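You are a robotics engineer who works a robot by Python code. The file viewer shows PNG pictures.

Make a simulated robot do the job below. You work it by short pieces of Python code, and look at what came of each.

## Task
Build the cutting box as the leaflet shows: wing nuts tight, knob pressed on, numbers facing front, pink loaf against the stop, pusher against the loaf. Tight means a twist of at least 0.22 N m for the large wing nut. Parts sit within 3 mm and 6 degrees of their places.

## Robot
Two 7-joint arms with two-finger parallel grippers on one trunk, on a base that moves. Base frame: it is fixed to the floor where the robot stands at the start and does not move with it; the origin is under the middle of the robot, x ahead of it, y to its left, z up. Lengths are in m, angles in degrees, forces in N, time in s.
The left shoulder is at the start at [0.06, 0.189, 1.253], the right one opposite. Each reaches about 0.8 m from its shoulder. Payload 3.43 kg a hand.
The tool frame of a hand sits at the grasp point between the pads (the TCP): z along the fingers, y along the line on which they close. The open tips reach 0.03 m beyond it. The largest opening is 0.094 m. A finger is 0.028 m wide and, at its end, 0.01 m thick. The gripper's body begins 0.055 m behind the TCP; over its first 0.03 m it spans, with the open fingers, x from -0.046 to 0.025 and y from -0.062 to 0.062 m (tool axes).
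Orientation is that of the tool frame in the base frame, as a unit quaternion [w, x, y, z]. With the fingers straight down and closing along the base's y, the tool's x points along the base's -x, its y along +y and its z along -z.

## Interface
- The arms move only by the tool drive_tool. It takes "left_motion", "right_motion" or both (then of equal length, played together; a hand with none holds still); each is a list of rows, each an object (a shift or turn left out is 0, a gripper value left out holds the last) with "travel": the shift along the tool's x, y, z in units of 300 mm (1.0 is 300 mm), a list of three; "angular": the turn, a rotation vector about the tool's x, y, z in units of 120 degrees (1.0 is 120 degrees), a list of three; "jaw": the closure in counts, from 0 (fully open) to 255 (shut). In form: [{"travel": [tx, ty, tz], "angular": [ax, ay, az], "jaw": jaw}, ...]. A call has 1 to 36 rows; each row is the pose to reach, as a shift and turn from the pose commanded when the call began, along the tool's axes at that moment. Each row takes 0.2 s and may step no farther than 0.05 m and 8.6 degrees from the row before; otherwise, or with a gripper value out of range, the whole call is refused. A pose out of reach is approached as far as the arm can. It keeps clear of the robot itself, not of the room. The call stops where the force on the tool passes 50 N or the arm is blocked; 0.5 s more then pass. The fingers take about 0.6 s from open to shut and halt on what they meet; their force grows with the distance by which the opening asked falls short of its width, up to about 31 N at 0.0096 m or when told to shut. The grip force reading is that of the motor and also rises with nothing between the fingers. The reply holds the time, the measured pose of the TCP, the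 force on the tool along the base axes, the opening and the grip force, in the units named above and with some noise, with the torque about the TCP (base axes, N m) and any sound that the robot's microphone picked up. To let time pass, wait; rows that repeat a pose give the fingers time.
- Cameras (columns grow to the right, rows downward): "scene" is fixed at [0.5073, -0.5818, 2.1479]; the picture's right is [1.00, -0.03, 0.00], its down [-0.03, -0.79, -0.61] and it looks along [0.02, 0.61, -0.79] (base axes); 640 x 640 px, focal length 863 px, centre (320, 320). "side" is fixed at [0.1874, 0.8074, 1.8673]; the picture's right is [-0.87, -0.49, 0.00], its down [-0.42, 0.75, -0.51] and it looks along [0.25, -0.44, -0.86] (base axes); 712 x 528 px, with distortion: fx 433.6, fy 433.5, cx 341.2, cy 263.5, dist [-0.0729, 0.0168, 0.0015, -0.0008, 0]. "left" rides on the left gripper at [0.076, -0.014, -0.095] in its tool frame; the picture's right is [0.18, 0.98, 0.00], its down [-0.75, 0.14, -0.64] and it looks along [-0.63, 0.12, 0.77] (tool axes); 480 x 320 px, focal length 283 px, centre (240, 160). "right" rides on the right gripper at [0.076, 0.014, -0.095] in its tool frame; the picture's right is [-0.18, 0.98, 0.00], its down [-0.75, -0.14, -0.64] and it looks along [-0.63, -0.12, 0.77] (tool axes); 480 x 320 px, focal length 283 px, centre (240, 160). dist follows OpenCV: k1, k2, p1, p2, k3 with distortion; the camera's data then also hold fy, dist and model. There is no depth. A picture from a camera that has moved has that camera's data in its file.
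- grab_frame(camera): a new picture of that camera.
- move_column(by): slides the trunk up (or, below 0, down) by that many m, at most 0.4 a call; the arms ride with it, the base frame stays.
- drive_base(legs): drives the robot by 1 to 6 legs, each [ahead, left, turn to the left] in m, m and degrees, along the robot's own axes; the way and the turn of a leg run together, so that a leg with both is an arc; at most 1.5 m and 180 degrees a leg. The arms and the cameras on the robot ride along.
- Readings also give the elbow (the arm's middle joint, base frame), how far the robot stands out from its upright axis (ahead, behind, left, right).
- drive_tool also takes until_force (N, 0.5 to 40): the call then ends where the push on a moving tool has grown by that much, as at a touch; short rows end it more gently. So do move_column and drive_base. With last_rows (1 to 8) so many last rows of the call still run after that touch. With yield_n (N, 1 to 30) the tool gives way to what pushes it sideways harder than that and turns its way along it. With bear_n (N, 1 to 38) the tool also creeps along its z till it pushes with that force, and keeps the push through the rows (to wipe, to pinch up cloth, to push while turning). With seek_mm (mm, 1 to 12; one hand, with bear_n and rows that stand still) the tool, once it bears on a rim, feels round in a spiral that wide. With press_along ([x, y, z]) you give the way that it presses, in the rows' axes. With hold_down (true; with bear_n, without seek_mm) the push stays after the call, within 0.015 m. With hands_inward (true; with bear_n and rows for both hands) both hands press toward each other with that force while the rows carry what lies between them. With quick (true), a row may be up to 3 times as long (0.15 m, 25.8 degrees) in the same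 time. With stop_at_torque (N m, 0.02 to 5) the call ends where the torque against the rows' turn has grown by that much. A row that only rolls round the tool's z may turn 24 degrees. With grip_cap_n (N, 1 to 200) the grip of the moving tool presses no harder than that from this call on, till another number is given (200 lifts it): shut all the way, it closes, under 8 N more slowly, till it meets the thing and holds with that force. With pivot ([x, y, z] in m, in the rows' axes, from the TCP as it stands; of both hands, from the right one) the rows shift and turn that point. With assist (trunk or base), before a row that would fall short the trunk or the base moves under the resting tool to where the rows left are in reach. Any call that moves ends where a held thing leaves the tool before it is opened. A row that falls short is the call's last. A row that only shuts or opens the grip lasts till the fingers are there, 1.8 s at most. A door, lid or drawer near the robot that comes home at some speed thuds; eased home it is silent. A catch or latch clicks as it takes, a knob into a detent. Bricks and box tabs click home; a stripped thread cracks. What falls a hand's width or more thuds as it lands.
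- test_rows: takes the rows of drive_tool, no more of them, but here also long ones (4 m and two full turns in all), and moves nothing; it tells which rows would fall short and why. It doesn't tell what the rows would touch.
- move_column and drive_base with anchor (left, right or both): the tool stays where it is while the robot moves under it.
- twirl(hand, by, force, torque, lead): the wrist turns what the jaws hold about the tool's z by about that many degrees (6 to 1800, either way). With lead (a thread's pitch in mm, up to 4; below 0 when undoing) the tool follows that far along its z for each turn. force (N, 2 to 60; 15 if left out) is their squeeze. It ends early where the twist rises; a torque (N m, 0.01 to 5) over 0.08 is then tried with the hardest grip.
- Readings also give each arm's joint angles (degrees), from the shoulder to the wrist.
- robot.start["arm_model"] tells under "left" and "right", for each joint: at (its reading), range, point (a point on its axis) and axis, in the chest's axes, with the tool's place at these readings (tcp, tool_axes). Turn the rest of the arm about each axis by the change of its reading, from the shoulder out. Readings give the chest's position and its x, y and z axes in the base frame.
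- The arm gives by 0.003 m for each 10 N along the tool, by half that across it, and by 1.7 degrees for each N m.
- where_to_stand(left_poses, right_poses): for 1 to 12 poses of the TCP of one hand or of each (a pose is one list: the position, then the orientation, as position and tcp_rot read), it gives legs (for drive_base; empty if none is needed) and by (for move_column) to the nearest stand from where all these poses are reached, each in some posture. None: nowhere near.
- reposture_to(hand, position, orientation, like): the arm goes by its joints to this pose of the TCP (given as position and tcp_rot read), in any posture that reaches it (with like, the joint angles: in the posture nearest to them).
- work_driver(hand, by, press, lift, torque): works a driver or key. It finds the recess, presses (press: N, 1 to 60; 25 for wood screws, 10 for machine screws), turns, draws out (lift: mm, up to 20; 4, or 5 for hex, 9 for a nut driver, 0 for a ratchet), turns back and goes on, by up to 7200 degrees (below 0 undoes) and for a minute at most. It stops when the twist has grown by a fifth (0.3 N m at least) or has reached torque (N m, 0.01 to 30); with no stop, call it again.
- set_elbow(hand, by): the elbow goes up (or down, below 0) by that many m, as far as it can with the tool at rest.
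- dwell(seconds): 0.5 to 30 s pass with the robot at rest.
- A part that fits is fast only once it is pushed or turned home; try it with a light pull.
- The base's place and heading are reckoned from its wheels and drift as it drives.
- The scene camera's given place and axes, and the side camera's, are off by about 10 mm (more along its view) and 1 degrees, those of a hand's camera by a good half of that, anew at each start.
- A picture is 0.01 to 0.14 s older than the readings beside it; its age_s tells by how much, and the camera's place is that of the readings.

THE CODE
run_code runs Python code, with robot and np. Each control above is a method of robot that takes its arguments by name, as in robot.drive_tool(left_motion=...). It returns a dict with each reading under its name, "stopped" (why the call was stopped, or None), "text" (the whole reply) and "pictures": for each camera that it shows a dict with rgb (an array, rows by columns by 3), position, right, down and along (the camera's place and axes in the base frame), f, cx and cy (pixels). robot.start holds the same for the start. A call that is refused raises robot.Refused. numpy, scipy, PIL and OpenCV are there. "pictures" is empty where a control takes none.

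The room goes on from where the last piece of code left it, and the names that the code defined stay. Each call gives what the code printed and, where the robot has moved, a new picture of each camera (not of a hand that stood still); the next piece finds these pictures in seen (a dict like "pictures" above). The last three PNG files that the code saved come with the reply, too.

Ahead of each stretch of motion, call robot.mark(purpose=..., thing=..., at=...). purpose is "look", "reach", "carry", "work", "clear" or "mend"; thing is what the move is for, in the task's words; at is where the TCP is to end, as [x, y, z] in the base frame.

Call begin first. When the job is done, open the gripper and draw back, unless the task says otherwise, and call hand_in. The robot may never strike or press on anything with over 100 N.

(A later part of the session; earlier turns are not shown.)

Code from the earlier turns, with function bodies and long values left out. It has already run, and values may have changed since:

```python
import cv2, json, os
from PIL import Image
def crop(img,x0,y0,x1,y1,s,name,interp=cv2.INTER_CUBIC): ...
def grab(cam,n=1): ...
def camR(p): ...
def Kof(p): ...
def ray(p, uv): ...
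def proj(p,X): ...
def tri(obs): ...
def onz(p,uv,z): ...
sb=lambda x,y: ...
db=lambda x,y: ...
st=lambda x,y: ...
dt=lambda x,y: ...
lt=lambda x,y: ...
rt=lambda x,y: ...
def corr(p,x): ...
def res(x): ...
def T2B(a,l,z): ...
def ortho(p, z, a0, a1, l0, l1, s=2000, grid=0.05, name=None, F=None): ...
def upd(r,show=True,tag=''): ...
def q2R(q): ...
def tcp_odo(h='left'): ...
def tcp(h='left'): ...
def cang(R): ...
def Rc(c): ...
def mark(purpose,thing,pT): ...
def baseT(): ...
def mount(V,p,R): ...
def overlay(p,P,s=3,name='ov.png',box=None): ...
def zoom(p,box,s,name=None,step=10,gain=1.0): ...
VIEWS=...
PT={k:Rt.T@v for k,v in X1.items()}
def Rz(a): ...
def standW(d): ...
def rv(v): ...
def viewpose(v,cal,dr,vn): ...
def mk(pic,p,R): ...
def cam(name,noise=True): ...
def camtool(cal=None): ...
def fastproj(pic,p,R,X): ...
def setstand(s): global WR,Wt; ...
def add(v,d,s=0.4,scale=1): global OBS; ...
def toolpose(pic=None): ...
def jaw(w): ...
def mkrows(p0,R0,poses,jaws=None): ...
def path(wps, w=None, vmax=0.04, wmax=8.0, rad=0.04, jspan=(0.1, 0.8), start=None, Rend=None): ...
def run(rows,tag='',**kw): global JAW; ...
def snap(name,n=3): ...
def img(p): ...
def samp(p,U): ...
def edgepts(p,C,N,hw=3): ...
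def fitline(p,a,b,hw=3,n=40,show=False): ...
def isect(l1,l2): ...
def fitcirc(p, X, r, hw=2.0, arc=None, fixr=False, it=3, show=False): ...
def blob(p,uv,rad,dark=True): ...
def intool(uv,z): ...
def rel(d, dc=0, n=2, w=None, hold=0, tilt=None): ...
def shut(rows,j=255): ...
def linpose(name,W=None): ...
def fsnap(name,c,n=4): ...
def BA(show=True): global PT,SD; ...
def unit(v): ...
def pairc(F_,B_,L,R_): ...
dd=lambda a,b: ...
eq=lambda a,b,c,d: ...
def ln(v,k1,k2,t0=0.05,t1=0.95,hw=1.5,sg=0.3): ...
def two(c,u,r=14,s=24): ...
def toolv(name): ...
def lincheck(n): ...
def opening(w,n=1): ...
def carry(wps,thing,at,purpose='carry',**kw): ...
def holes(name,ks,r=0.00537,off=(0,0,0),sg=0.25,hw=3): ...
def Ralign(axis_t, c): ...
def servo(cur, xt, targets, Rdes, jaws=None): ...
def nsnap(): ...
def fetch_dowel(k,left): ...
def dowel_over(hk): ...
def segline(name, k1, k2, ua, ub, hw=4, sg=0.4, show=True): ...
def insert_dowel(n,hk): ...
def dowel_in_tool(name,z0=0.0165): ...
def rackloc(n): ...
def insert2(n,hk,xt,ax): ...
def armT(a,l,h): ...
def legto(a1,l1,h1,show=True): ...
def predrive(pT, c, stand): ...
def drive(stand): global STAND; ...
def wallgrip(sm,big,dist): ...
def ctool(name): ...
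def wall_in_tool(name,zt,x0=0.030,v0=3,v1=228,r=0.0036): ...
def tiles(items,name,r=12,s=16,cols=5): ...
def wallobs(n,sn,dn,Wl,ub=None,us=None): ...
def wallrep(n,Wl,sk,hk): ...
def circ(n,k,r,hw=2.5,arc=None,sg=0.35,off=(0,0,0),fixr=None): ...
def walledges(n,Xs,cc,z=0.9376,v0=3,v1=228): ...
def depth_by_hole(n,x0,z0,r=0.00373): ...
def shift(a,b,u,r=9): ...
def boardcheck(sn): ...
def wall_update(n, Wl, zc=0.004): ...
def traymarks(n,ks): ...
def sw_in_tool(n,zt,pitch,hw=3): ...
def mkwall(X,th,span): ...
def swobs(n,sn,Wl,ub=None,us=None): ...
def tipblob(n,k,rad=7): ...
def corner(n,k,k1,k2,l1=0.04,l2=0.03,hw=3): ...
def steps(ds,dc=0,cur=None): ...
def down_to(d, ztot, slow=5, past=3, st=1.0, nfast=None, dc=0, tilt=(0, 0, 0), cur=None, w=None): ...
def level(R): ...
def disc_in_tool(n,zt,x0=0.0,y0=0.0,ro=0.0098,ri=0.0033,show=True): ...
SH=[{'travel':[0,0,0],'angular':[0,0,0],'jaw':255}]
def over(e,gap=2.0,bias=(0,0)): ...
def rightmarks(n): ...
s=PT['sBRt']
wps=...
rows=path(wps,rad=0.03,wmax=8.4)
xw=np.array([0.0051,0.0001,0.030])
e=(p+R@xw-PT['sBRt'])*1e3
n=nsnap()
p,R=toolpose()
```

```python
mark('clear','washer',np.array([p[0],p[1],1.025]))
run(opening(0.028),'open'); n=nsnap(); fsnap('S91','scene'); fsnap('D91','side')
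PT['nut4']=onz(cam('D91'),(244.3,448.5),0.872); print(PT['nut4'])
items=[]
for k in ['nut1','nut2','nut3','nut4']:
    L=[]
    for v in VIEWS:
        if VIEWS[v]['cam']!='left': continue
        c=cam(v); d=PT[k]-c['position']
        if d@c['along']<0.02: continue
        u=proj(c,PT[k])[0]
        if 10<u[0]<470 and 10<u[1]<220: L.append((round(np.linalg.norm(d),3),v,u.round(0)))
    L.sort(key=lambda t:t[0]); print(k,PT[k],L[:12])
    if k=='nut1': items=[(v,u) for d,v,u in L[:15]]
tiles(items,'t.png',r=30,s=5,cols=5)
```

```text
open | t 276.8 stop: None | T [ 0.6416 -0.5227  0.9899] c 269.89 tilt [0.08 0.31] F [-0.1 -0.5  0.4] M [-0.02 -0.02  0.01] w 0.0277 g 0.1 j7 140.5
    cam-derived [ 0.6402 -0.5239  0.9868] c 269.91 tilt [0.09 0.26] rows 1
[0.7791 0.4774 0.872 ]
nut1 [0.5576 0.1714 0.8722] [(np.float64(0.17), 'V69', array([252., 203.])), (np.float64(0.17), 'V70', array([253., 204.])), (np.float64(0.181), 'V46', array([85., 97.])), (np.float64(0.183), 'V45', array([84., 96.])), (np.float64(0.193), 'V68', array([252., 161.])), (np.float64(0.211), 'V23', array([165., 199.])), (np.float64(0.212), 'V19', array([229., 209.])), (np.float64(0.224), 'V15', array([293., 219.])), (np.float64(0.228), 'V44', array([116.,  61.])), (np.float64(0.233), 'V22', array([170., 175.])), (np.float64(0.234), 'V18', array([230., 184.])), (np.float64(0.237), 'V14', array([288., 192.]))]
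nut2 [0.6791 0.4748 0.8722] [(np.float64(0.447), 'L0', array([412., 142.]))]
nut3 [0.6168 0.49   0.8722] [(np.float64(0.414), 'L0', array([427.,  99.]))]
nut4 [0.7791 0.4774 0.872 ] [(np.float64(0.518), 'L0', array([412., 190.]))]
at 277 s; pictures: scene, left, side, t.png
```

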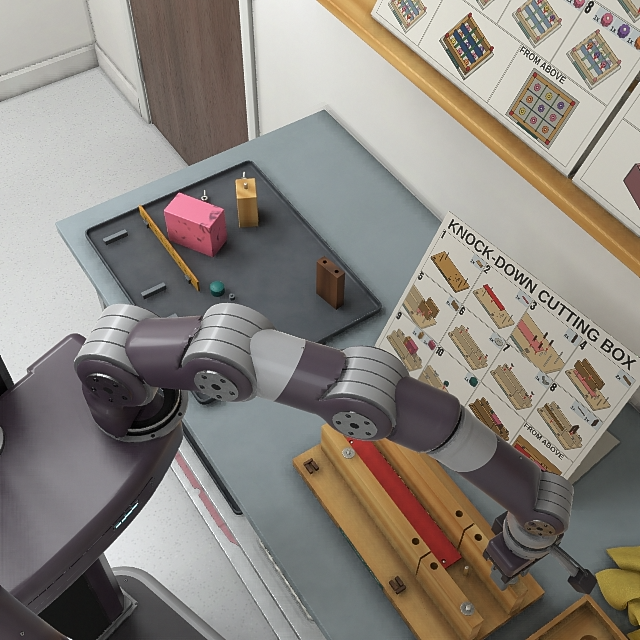

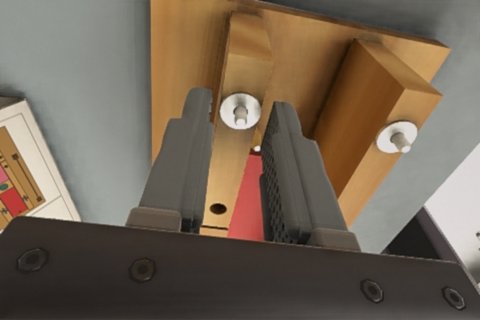

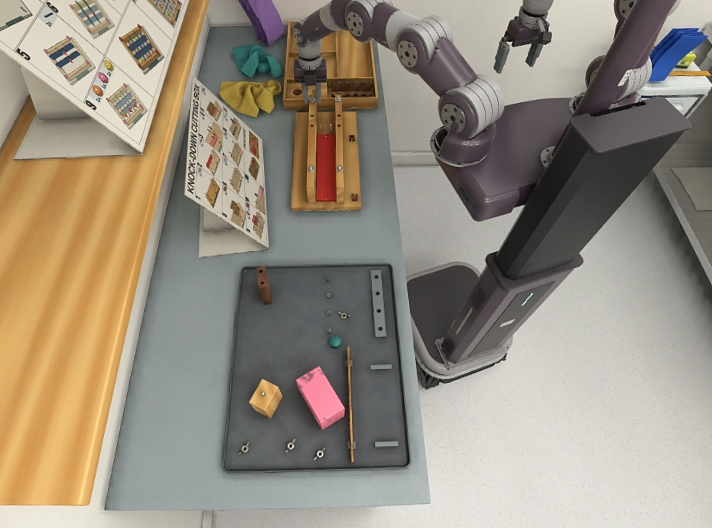

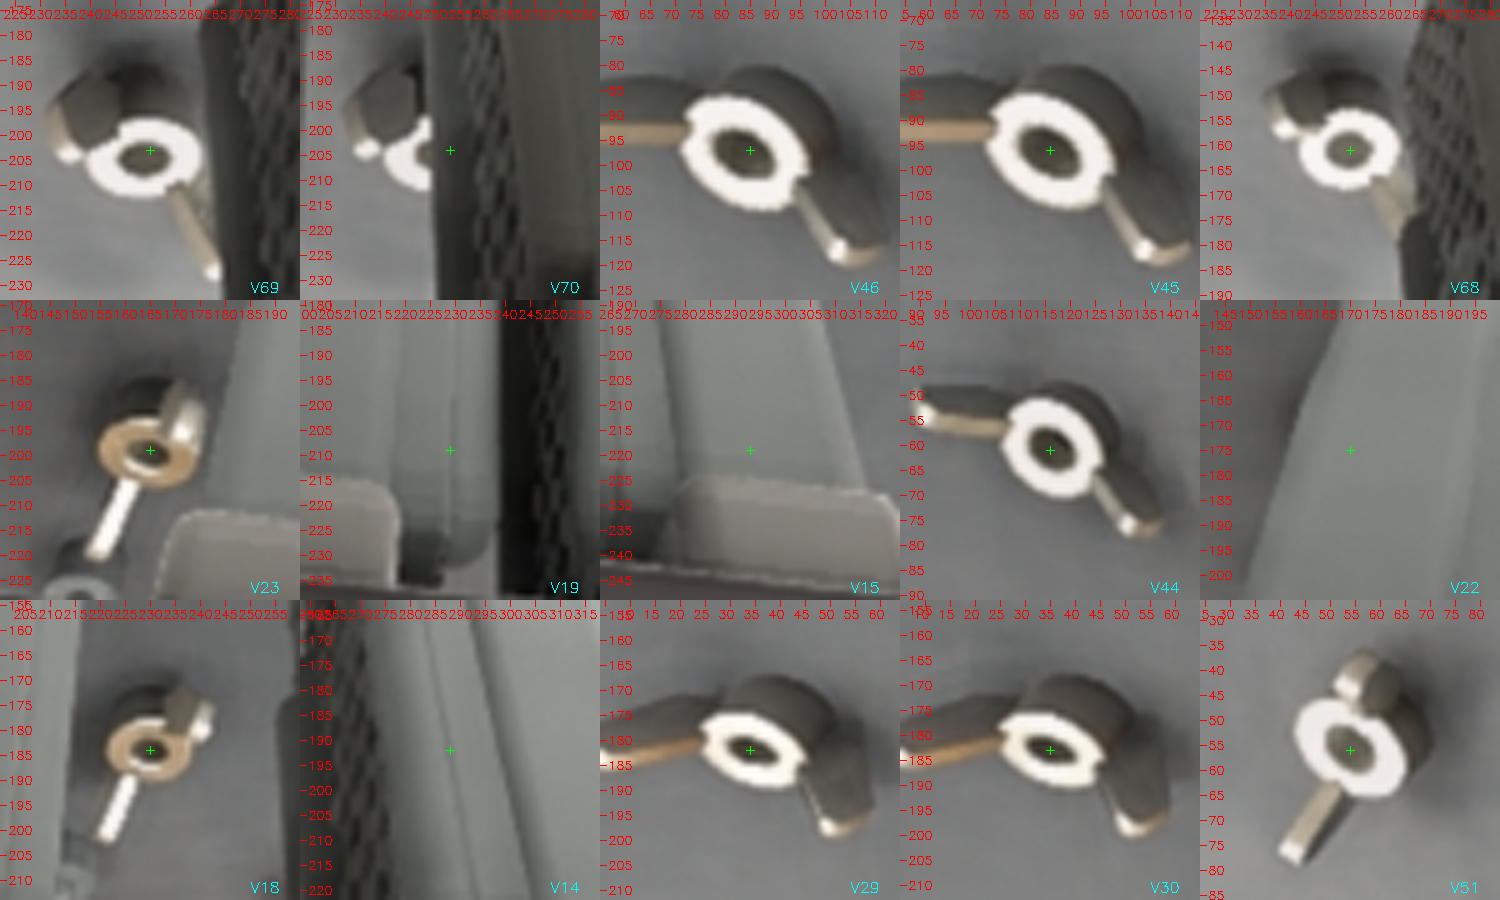

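```python
def bb(v,u,r=3): return (cam(v),blob(cam(v),u,r,dark=False))
# wing pointing to +a,-l side ("A") and the other ("B")
sets={'1':[('V69',(236,203.8)),('V68',(239,157)),('V70',(236.5,203.7))],'2':[('V69',(264.5,227.7))]}
c1=[('V46',(102.5,117)),('V45',(102.8,115)),('V44',(131.5,75.8)),('V29',(49.5,199)),('V30',(50,198.5))]
c2=[('V44',(91,54)),('V29',(5,186))]
for nm,s in [('s1',sets['1']),('s2',sets['2']),('c1',c1),('c2',c2),('V23',[('V23',(171.5,195)),('V23',(154.5,219)),('V18',(240,180)),('V18',(221,201)),('V51',(54.5,43)),('V51',(42,76))])]:
    for v,u in s: print(nm,v,onz(cam(v),u,0.880))
for v in ['V46','V45','V44','V69','V68','V51']:
    fitcirc(cam(v),PT['nut1'],0.0066,hw=3,show=True); fitcirc(cam(v),PT['nut1'],0.003,hw=2,show=True)
a=zoom(cam('V45'),(45,65,125,130),12,gain=1.3); b=zoom(cam('V30'),(0,150,80,215),12,gain=1.3); Image.fromarray(np.hstack([a,b])).save('v.png')
zoom(cam('D91'),(230,430,340,470),14,'d.png')
```

```text
s1 V69 [0.5696 0.1686 0.88  ]
s1 V68 [0.57   0.1667 0.88  ]
s1 V70 [0.5706 0.1677 0.88  ]
s2 V69 [0.5441 0.1795 0.88  ]
c1 V46 [0.5688 0.1652 0.88  ]
c1 V45 [0.5698 0.1663 0.88  ]
c1 V44 [0.5699 0.1659 0.88  ]
c1 V29 [0.5693 0.164  0.88  ]
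c1 V30 [0.5699 0.1654 0.88  ]
c2 V44 [0.5442 0.1764 0.88  ]
c2 V29 [0.5441 0.174  0.88  ]
V23 V23 [0.5434 0.1769 0.88  ]
V23 V23 [0.5709 0.1659 0.88  ]
V23 V18 [0.5442 0.1769 0.88  ]
V23 V18 [0.5707 0.1661 0.88  ]
V23 V51 [0.5706 0.1658 0.88  ]
V23 V51 [0.5446 0.1771 0.88  ]
circ [0.5567 0.1704 0.8722] d 13.59 mm mad 0.08 mm
circ [0.5567 0.1704 0.8722] d 6.37 mm mad 0.10 mm
circ [0.5576 0.1712 0.8722] d 13.72 mm mad 0.08 mm
circ [0.5575 0.1712 0.8722] d 6.47 mm mad 0.07 mm
circ [0.5577 0.1713 0.8722] d 13.68 mm mad 0.07 mm
circ [0.5576 0.1712 0.8722] d 6.37 mm mad 0.07 mm
circ [0.5571 0.173  0.8722] d 13.92 mm mad 0.09 mm
circ [0.557  0.1731 0.8722] d 6.25 mm mad 0.01 mm
circ [0.5575 0.1712 0.8722] d 13.71 mm mad 0.09 mm
circ [0.5575 0.1712 0.8722] d 6.48 mm mad 0.07 mm
circ [0.5577 0.1712 0.8722] d 13.64 mm mad 0.14 mm
circ [0.5577 0.1713 0.8722] d 6.47 mm mad 0.06 mm
at 277 s; pictures: v.png, d.png
```

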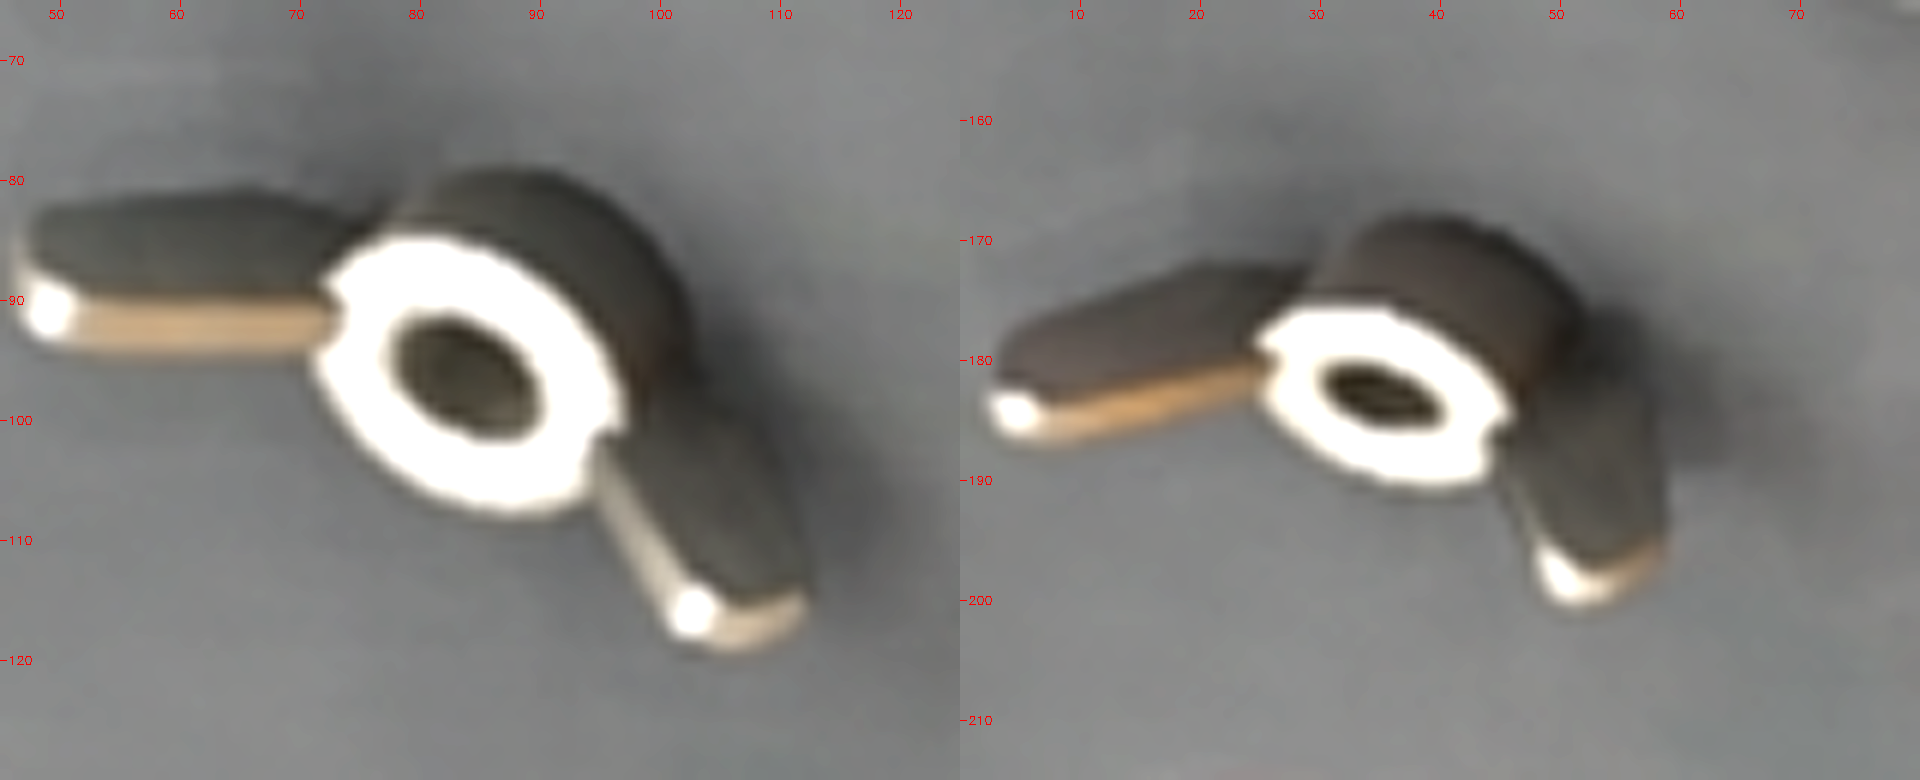

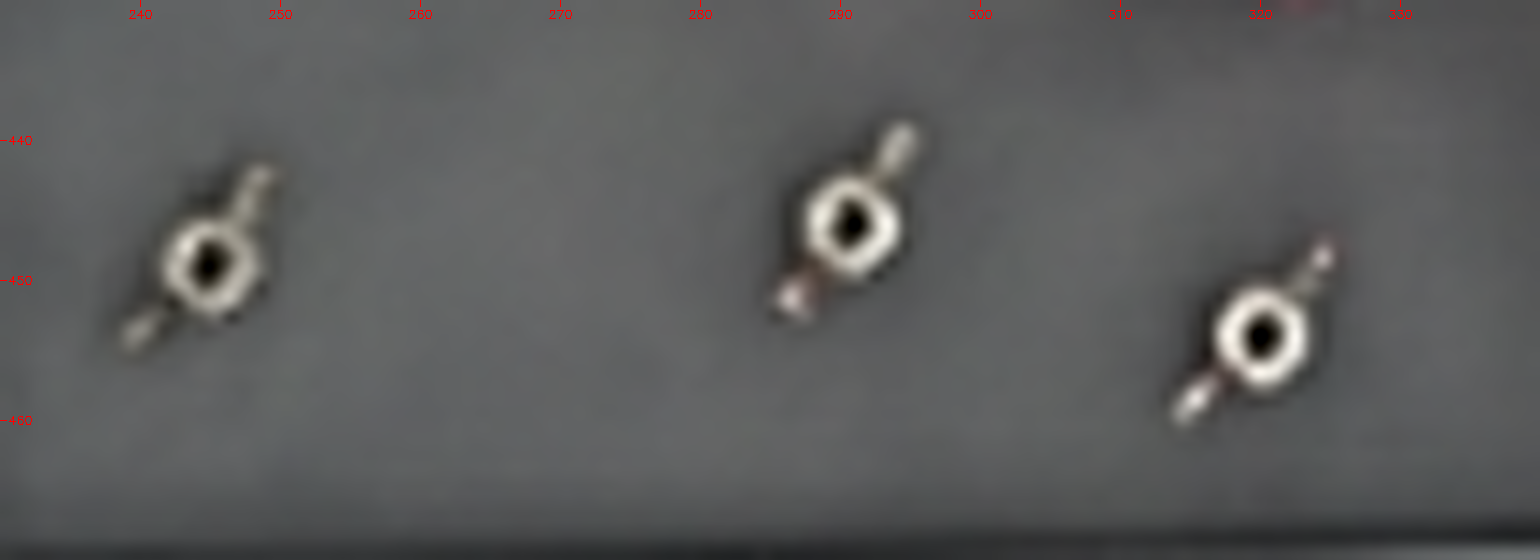

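```python
k=PT['nut1']; p,R=toolpose()
r=carry([(p[0],p[1]+0.003,1.03,270),(k[0],k[1]-0.03,1.02,333),(k[0],k[1],0.930,337.5)],'wing nut',np.array([k[0],k[1],0.895]),purpose='reach',w=0.028,rad=0.05,jspan=(0.2,0.7))
n=nsnap(); print(n)
Image.fromarray(cv2.resize(cam(n)['rgb'],None,fx=3,fy=3,interpolation=cv2.INTER_CUBIC)).save('v.png')
zoom(cam(n),(200,50,280,130),12,'z.png')
```

```text
reach wing nut | t 282.4 stop: None | T [0.5602 0.1721 0.9306] c 337.31 tilt [ 0.21 -0.36] F [-0.5  0.1  0.9] M [-0.01  0.02  0.02] w 0.0277 g 0.0 j7 110.2
    cam-derived [0.5585 0.1705 0.9297] c 337.22 tilt [-0.  -0.3] rows 22
V92
at 282 s; pictures: scene, left, side, v.png, z.png
```

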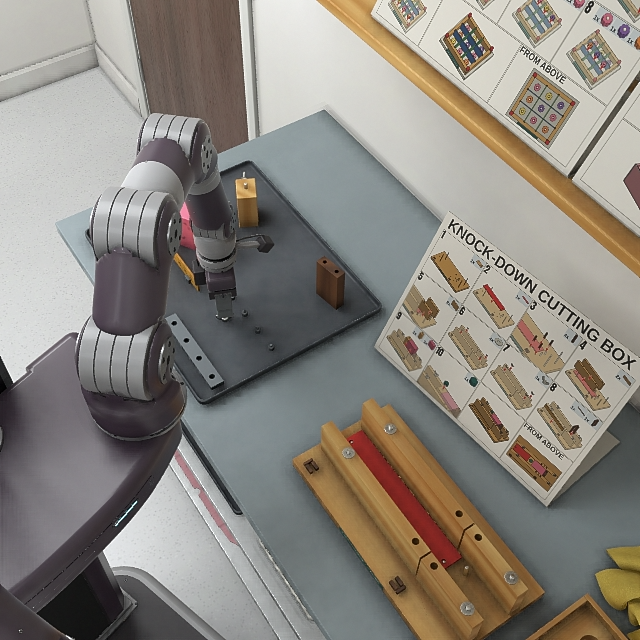

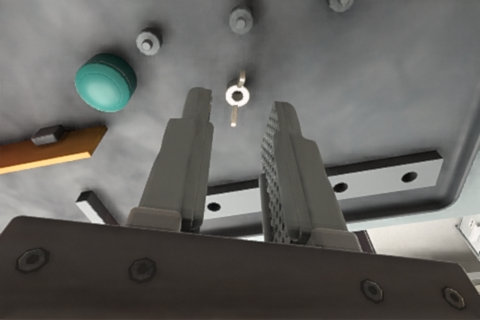

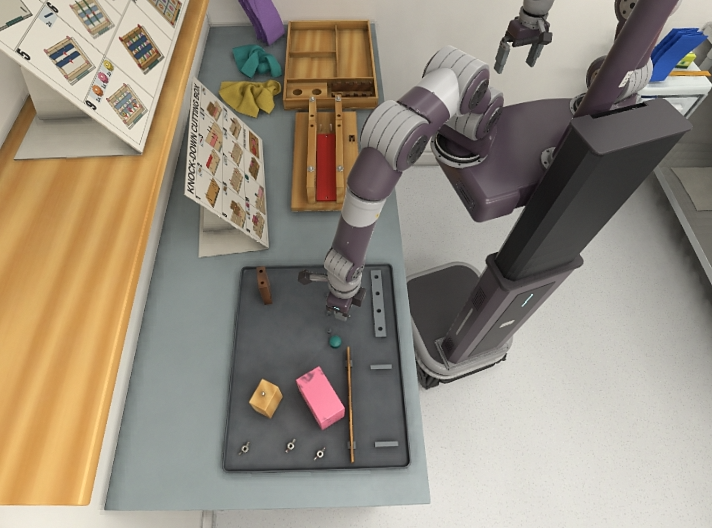

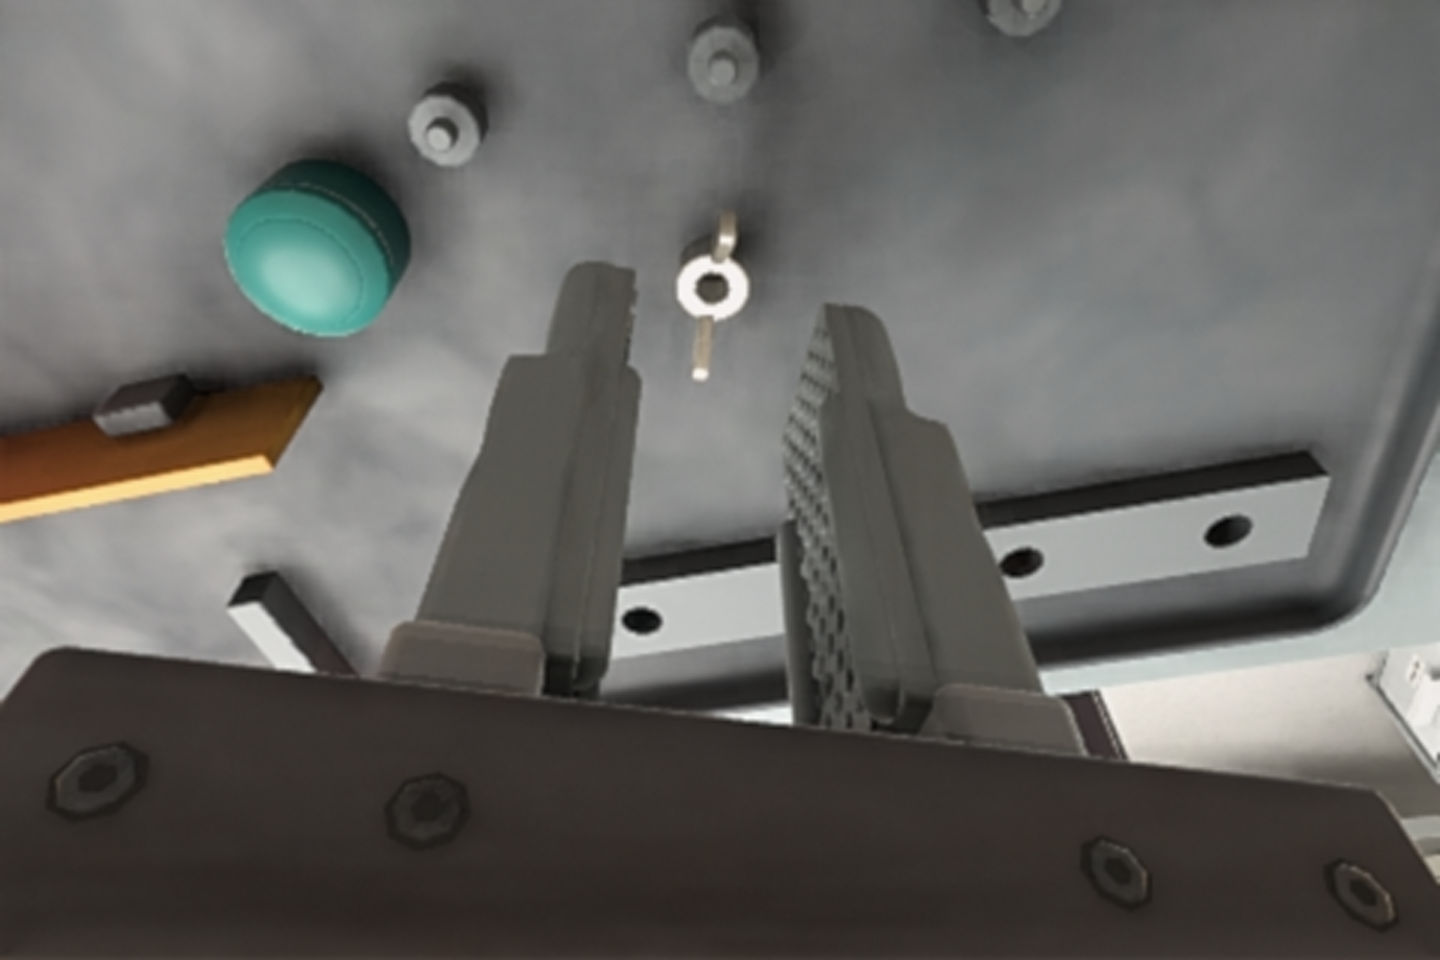

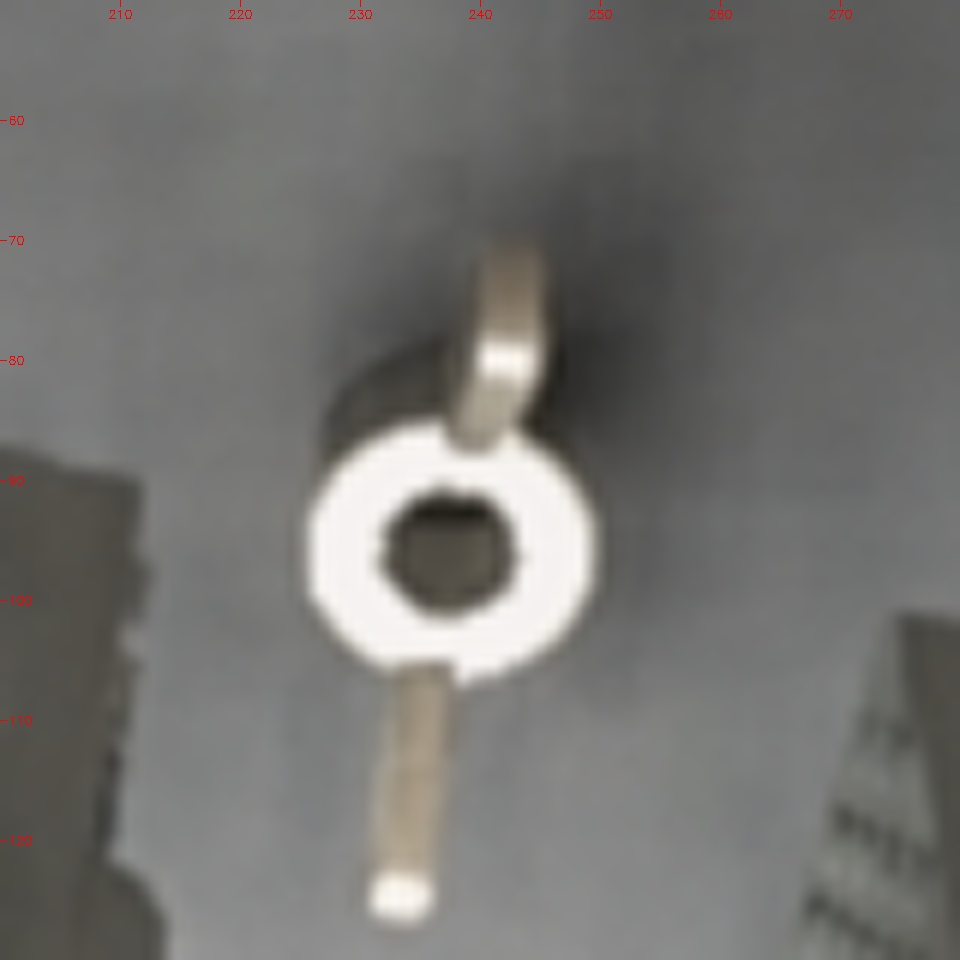

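```python
circ(n,'nut1',0.0032,hw=2.5,sg=0.3); traymarks(n,['rdw2','rdw3','rdw4']); BA(show=False)
p,R=toolv(n); c=cam(n); print(p,'nut in tool',R.T@(PT['nut1']-p),PT['nut1'])
A,B=onz(c,(242.3,79.8),0.881),onz(c,(233.5,124.7),0.881); print(A,B,np.degrees(np.arctan2(*(A-B)[1::-1]))%360,cang(R),np.linalg.norm(A-B))
d=(PT['nut1']-p)[:2]*1e3
mark('reach','wing nut',np.array([PT['nut1'][0],PT['nut1'][1],0.8955]))
r=run(down_to(d,(p[2]-0.8956)*1e3,slow=3,past=0,st=1.5,tilt=level(R)),'down',until_force=3)
n=nsnap(); p,R=toolpose()
def nut_in_tool(n,zt,x0=0,y0=0,show=True):
    ct=ctool(n); u2,X2,r2=fitcirc(ct,[x0,y0,zt],0.0032,hw=3.5,show=show); u,X,r1=fitcirc(ct,X2,0.00685,hw=2,show=show); return X2,r2,r1
X,_,_=nut_in_tool(n,p[2]-0.8722)
zoom(cam(n),(200,85,280,165),12,'z.png')
```

```text
circ [0.5573 0.1708 0.8722] d 6.44 mm mad 0.06 mm
circ [0.4732 0.1604 0.8737] d 8.28 mm mad 0.32 mm
circ [0.4702 0.112  0.8736] d 10.15 mm mad 0.09 mm
circ [0.4705 0.0641 0.8736] d 10.29 mm mad 0.09 mm
[0.5586 0.171  0.9296] nut in tool [-0.0012 -0.0001  0.0574] [0.5576 0.1713 0.8722]
[0.5704 0.166  0.881 ] [0.5448 0.1764 0.881 ] 337.9833123451973 337.2646130447571 0.027646264053020335
down | t 284.7 stop: None | T [0.5564 0.172  0.8949] c 337.77 tilt [0.31 0.11] F [-0.2  0.2  0.1] M [ 0.    0.01 -0.02] w 0.0277 g 0.0 j7 110.5
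    cam-derived [0.556  0.1725 0.8943] c 337.78 tilt [0.28 0.09] rows 9
circ [ 0.0022 -0.0007  0.0221] d 6.82 mm mad 0.05 mm
circ [ 0.0023 -0.0006  0.0221] d 13.27 mm mad 0.09 mm
at 285 s; pictures: scene, left, side, z.png
```

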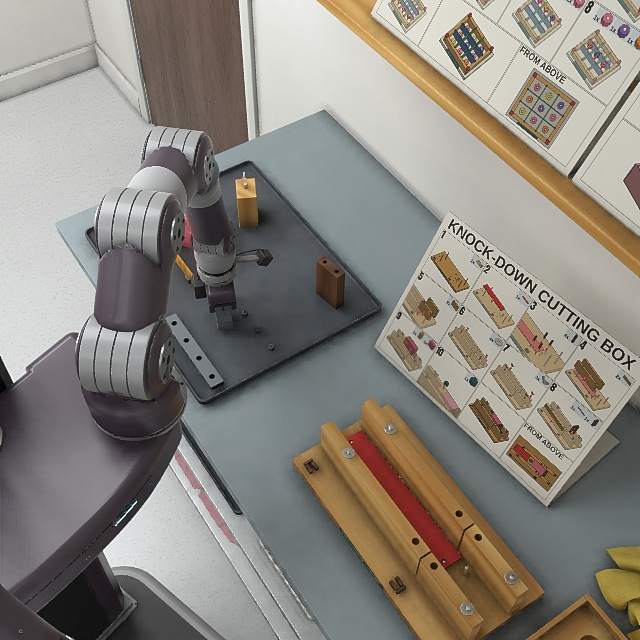

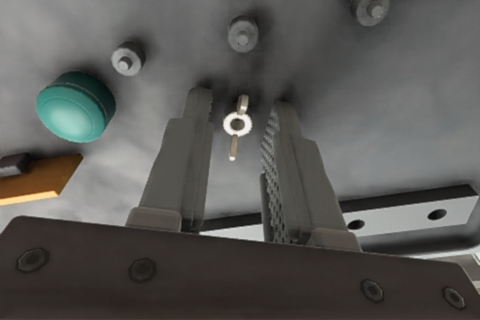

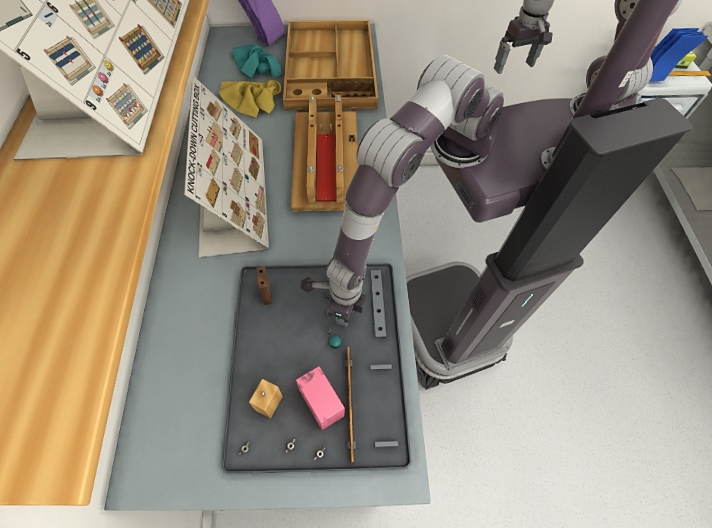

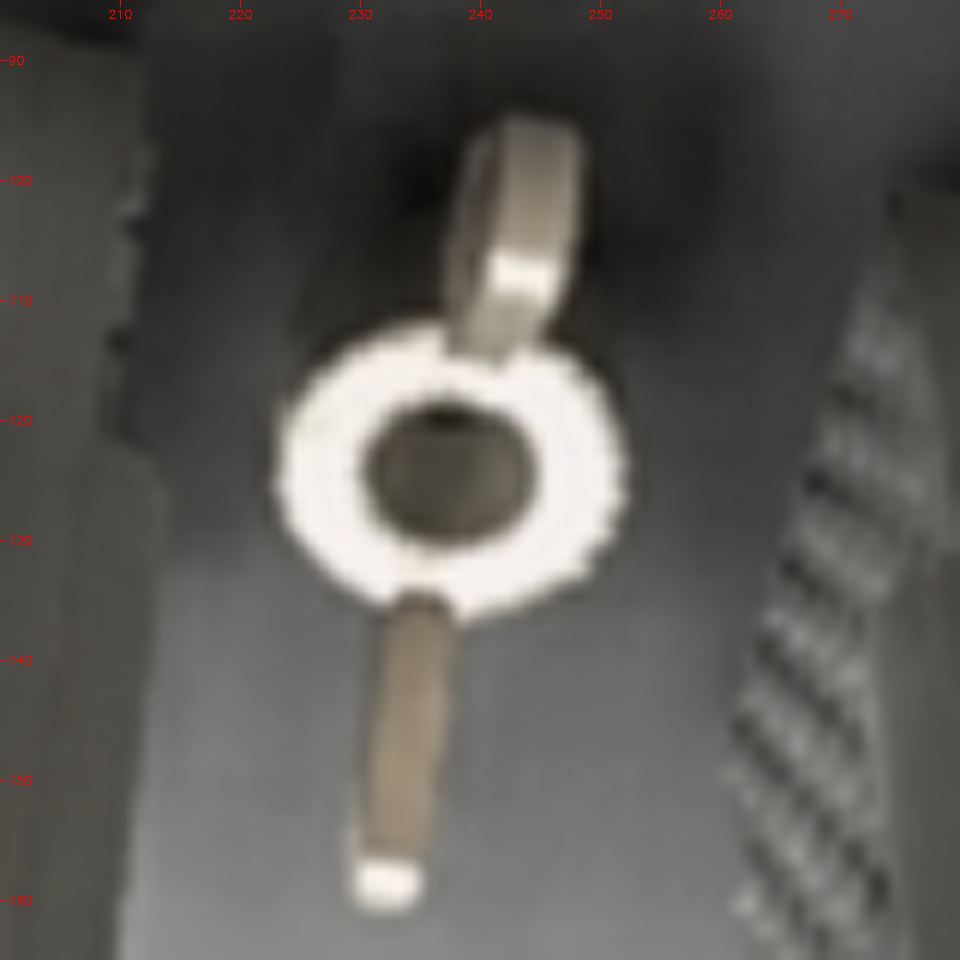

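```python
d=(R@np.array([0.0021,-0.0005,0]))*1e3
r=run(steps([(d[0],d[1],1.2)]),'centre')
n=nsnap(); p,R=toolpose(); zs=[toolpose()[0][2] for i in range(4)]; print(np.round(zs,4))
X,_,_=nut_in_tool(n,np.mean(zs)-0.8722)
```

```text
centre | t 285.3 stop: None | T [0.5592 0.1733 0.8973] c 337.77 tilt [0.26 0.  ] F [ 0.1  0.4 -0.4] M [0.04 0.05 0.  ] w 0.0277 g 0.0 j7 110.8
    cam-derived [0.559  0.172  0.8954] c 337.70 tilt [0.32 0.06] rows 1
[0.8954 0.8954 0.8954 0.8954]
circ [0.0002 0.     0.0232] d 6.69 mm mad 0.05 mm
circ [0.0003 0.0001 0.0232] d 13.27 mm mad 0.05 mm
at 285 s; pictures: scene, side
```

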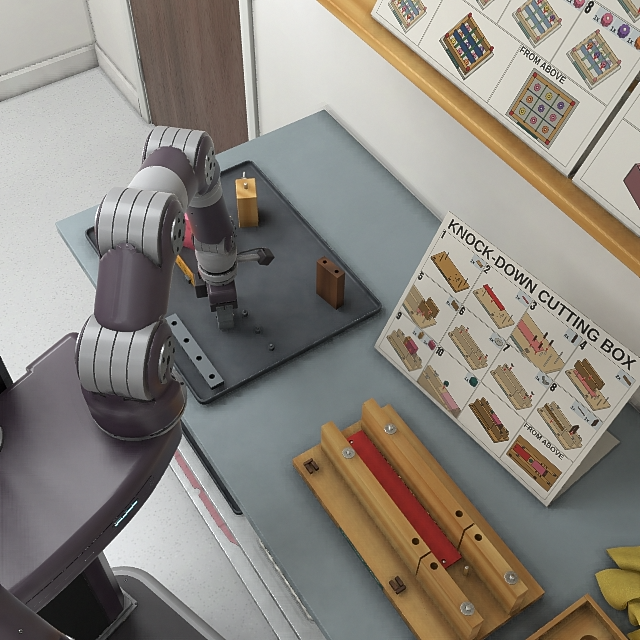

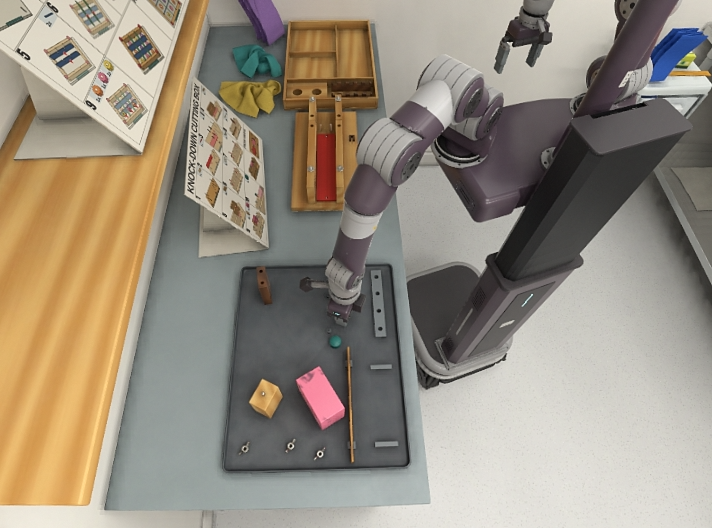

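```python
r=run(SH,'grip nut',grip_cap_n=200)
n=nsnap(); print(n); X,_,_=nut_in_tool(n,0.0234)
zoom(cam(n),(200,85,280,165),12,'z.png')
```

```text
grip nut | t 285.9 stop: None | T [0.5594 0.1731 0.8974] c 337.77 tilt [0.26 0.  ] F [ 0.3 -0.3 -0.1] M [-0.02 -0.02  0.  ] w 0.0126 g 30.8 j7 110.9
    cam-derived [0.5593 0.1719 0.8956] c 337.69 tilt [0.26 0.02] rows 1
V95
circ [-0.0001  0.      0.0234] d 7.11 mm mad 0.06 mm
circ [-0.      0.0002  0.0234] d 12.20 mm mad 0.20 mm
at 286 s; pictures: scene, left, side, z.png
```

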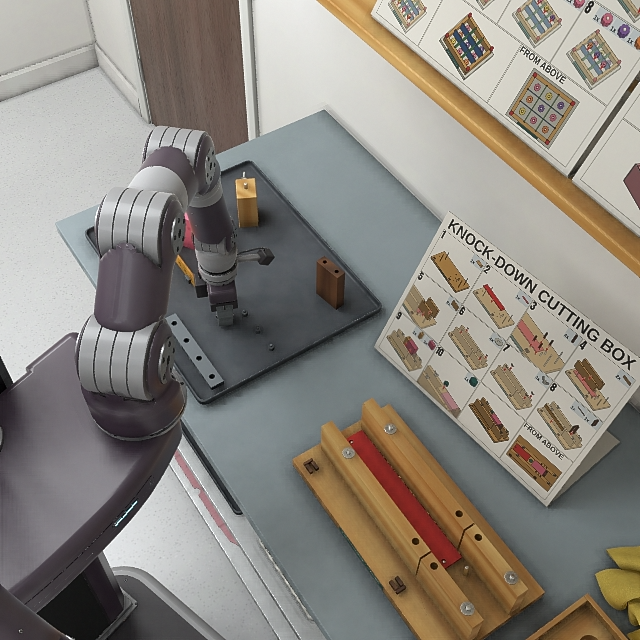

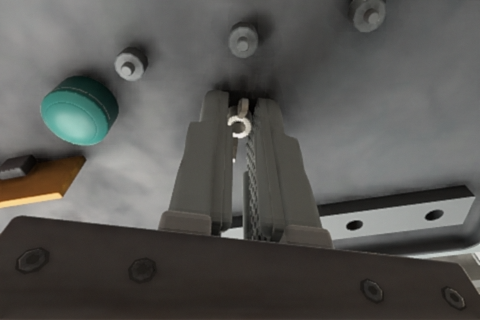

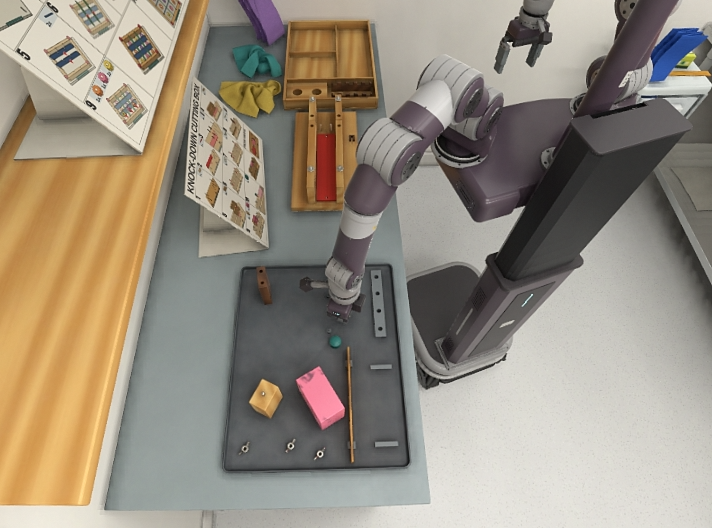

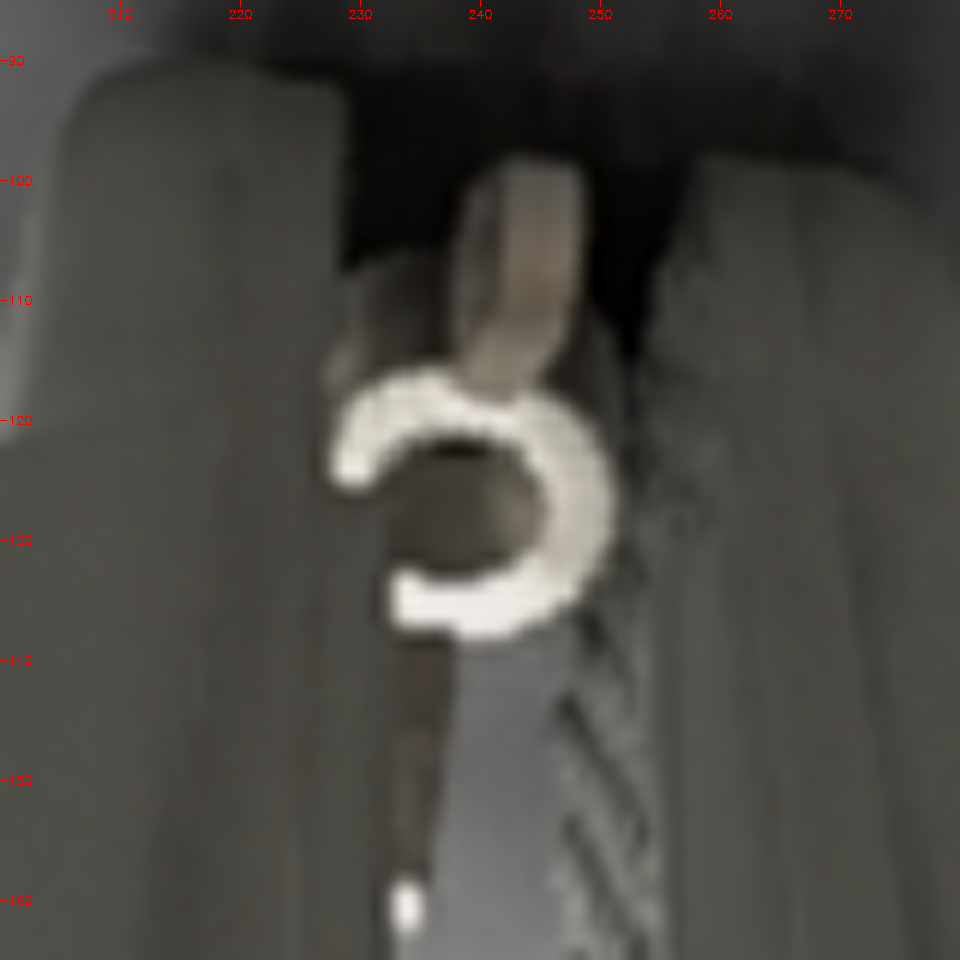

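```python
s=PT['sBRt']; p,R=toolpose(); cN=290
h=s[:2]-0.014*np.array([np.cos(np.radians(cN)),np.sin(np.radians(cN))])
r=carry([(p[0],p[1],1.035,None),(h[0]-0.01,h[1]+0.05,1.035,cN),(h[0],h[1],1.014,cN)],'wing nut',np.array([s[0],s[1],1.0]),rad=0.05)
n=nsnap(); print(n); X,_,_=nut_in_tool(n,0.0234)
Image.fromarray(cv2.resize(cam(n)['rgb'],None,fx=3,fy=3,interpolation=cv2.INTER_CUBIC)).save('v.png')
tiles([(n,proj(cam(n),PT[k])[0]) for k in ['sBRt','sFRt','spB','spF']],'t.png',cols=4,r=12,s=16)
```

```text
carry wing nut | t 291.0 stop: None | T [ 0.6344 -0.5161  1.0132] c 290.06 tilt [-0.07  0.09] F [0.1 0.2 0.1] M [ 0.01 -0.   -0.01] w 0.0126 g 30.3 j7 160.5
    cam-derived [ 0.6332 -0.5178  1.0121] c 289.96 tilt [-0.14  0.06] rows 23
V96
circ [0.     0.0001 0.0234] d 7.22 mm mad 0.05 mm
circ [-0.0002  0.0001  0.0234] d 12.66 mm mad 0.12 mm
at 291 s; pictures: scene, left, side, v.png, t.png
```

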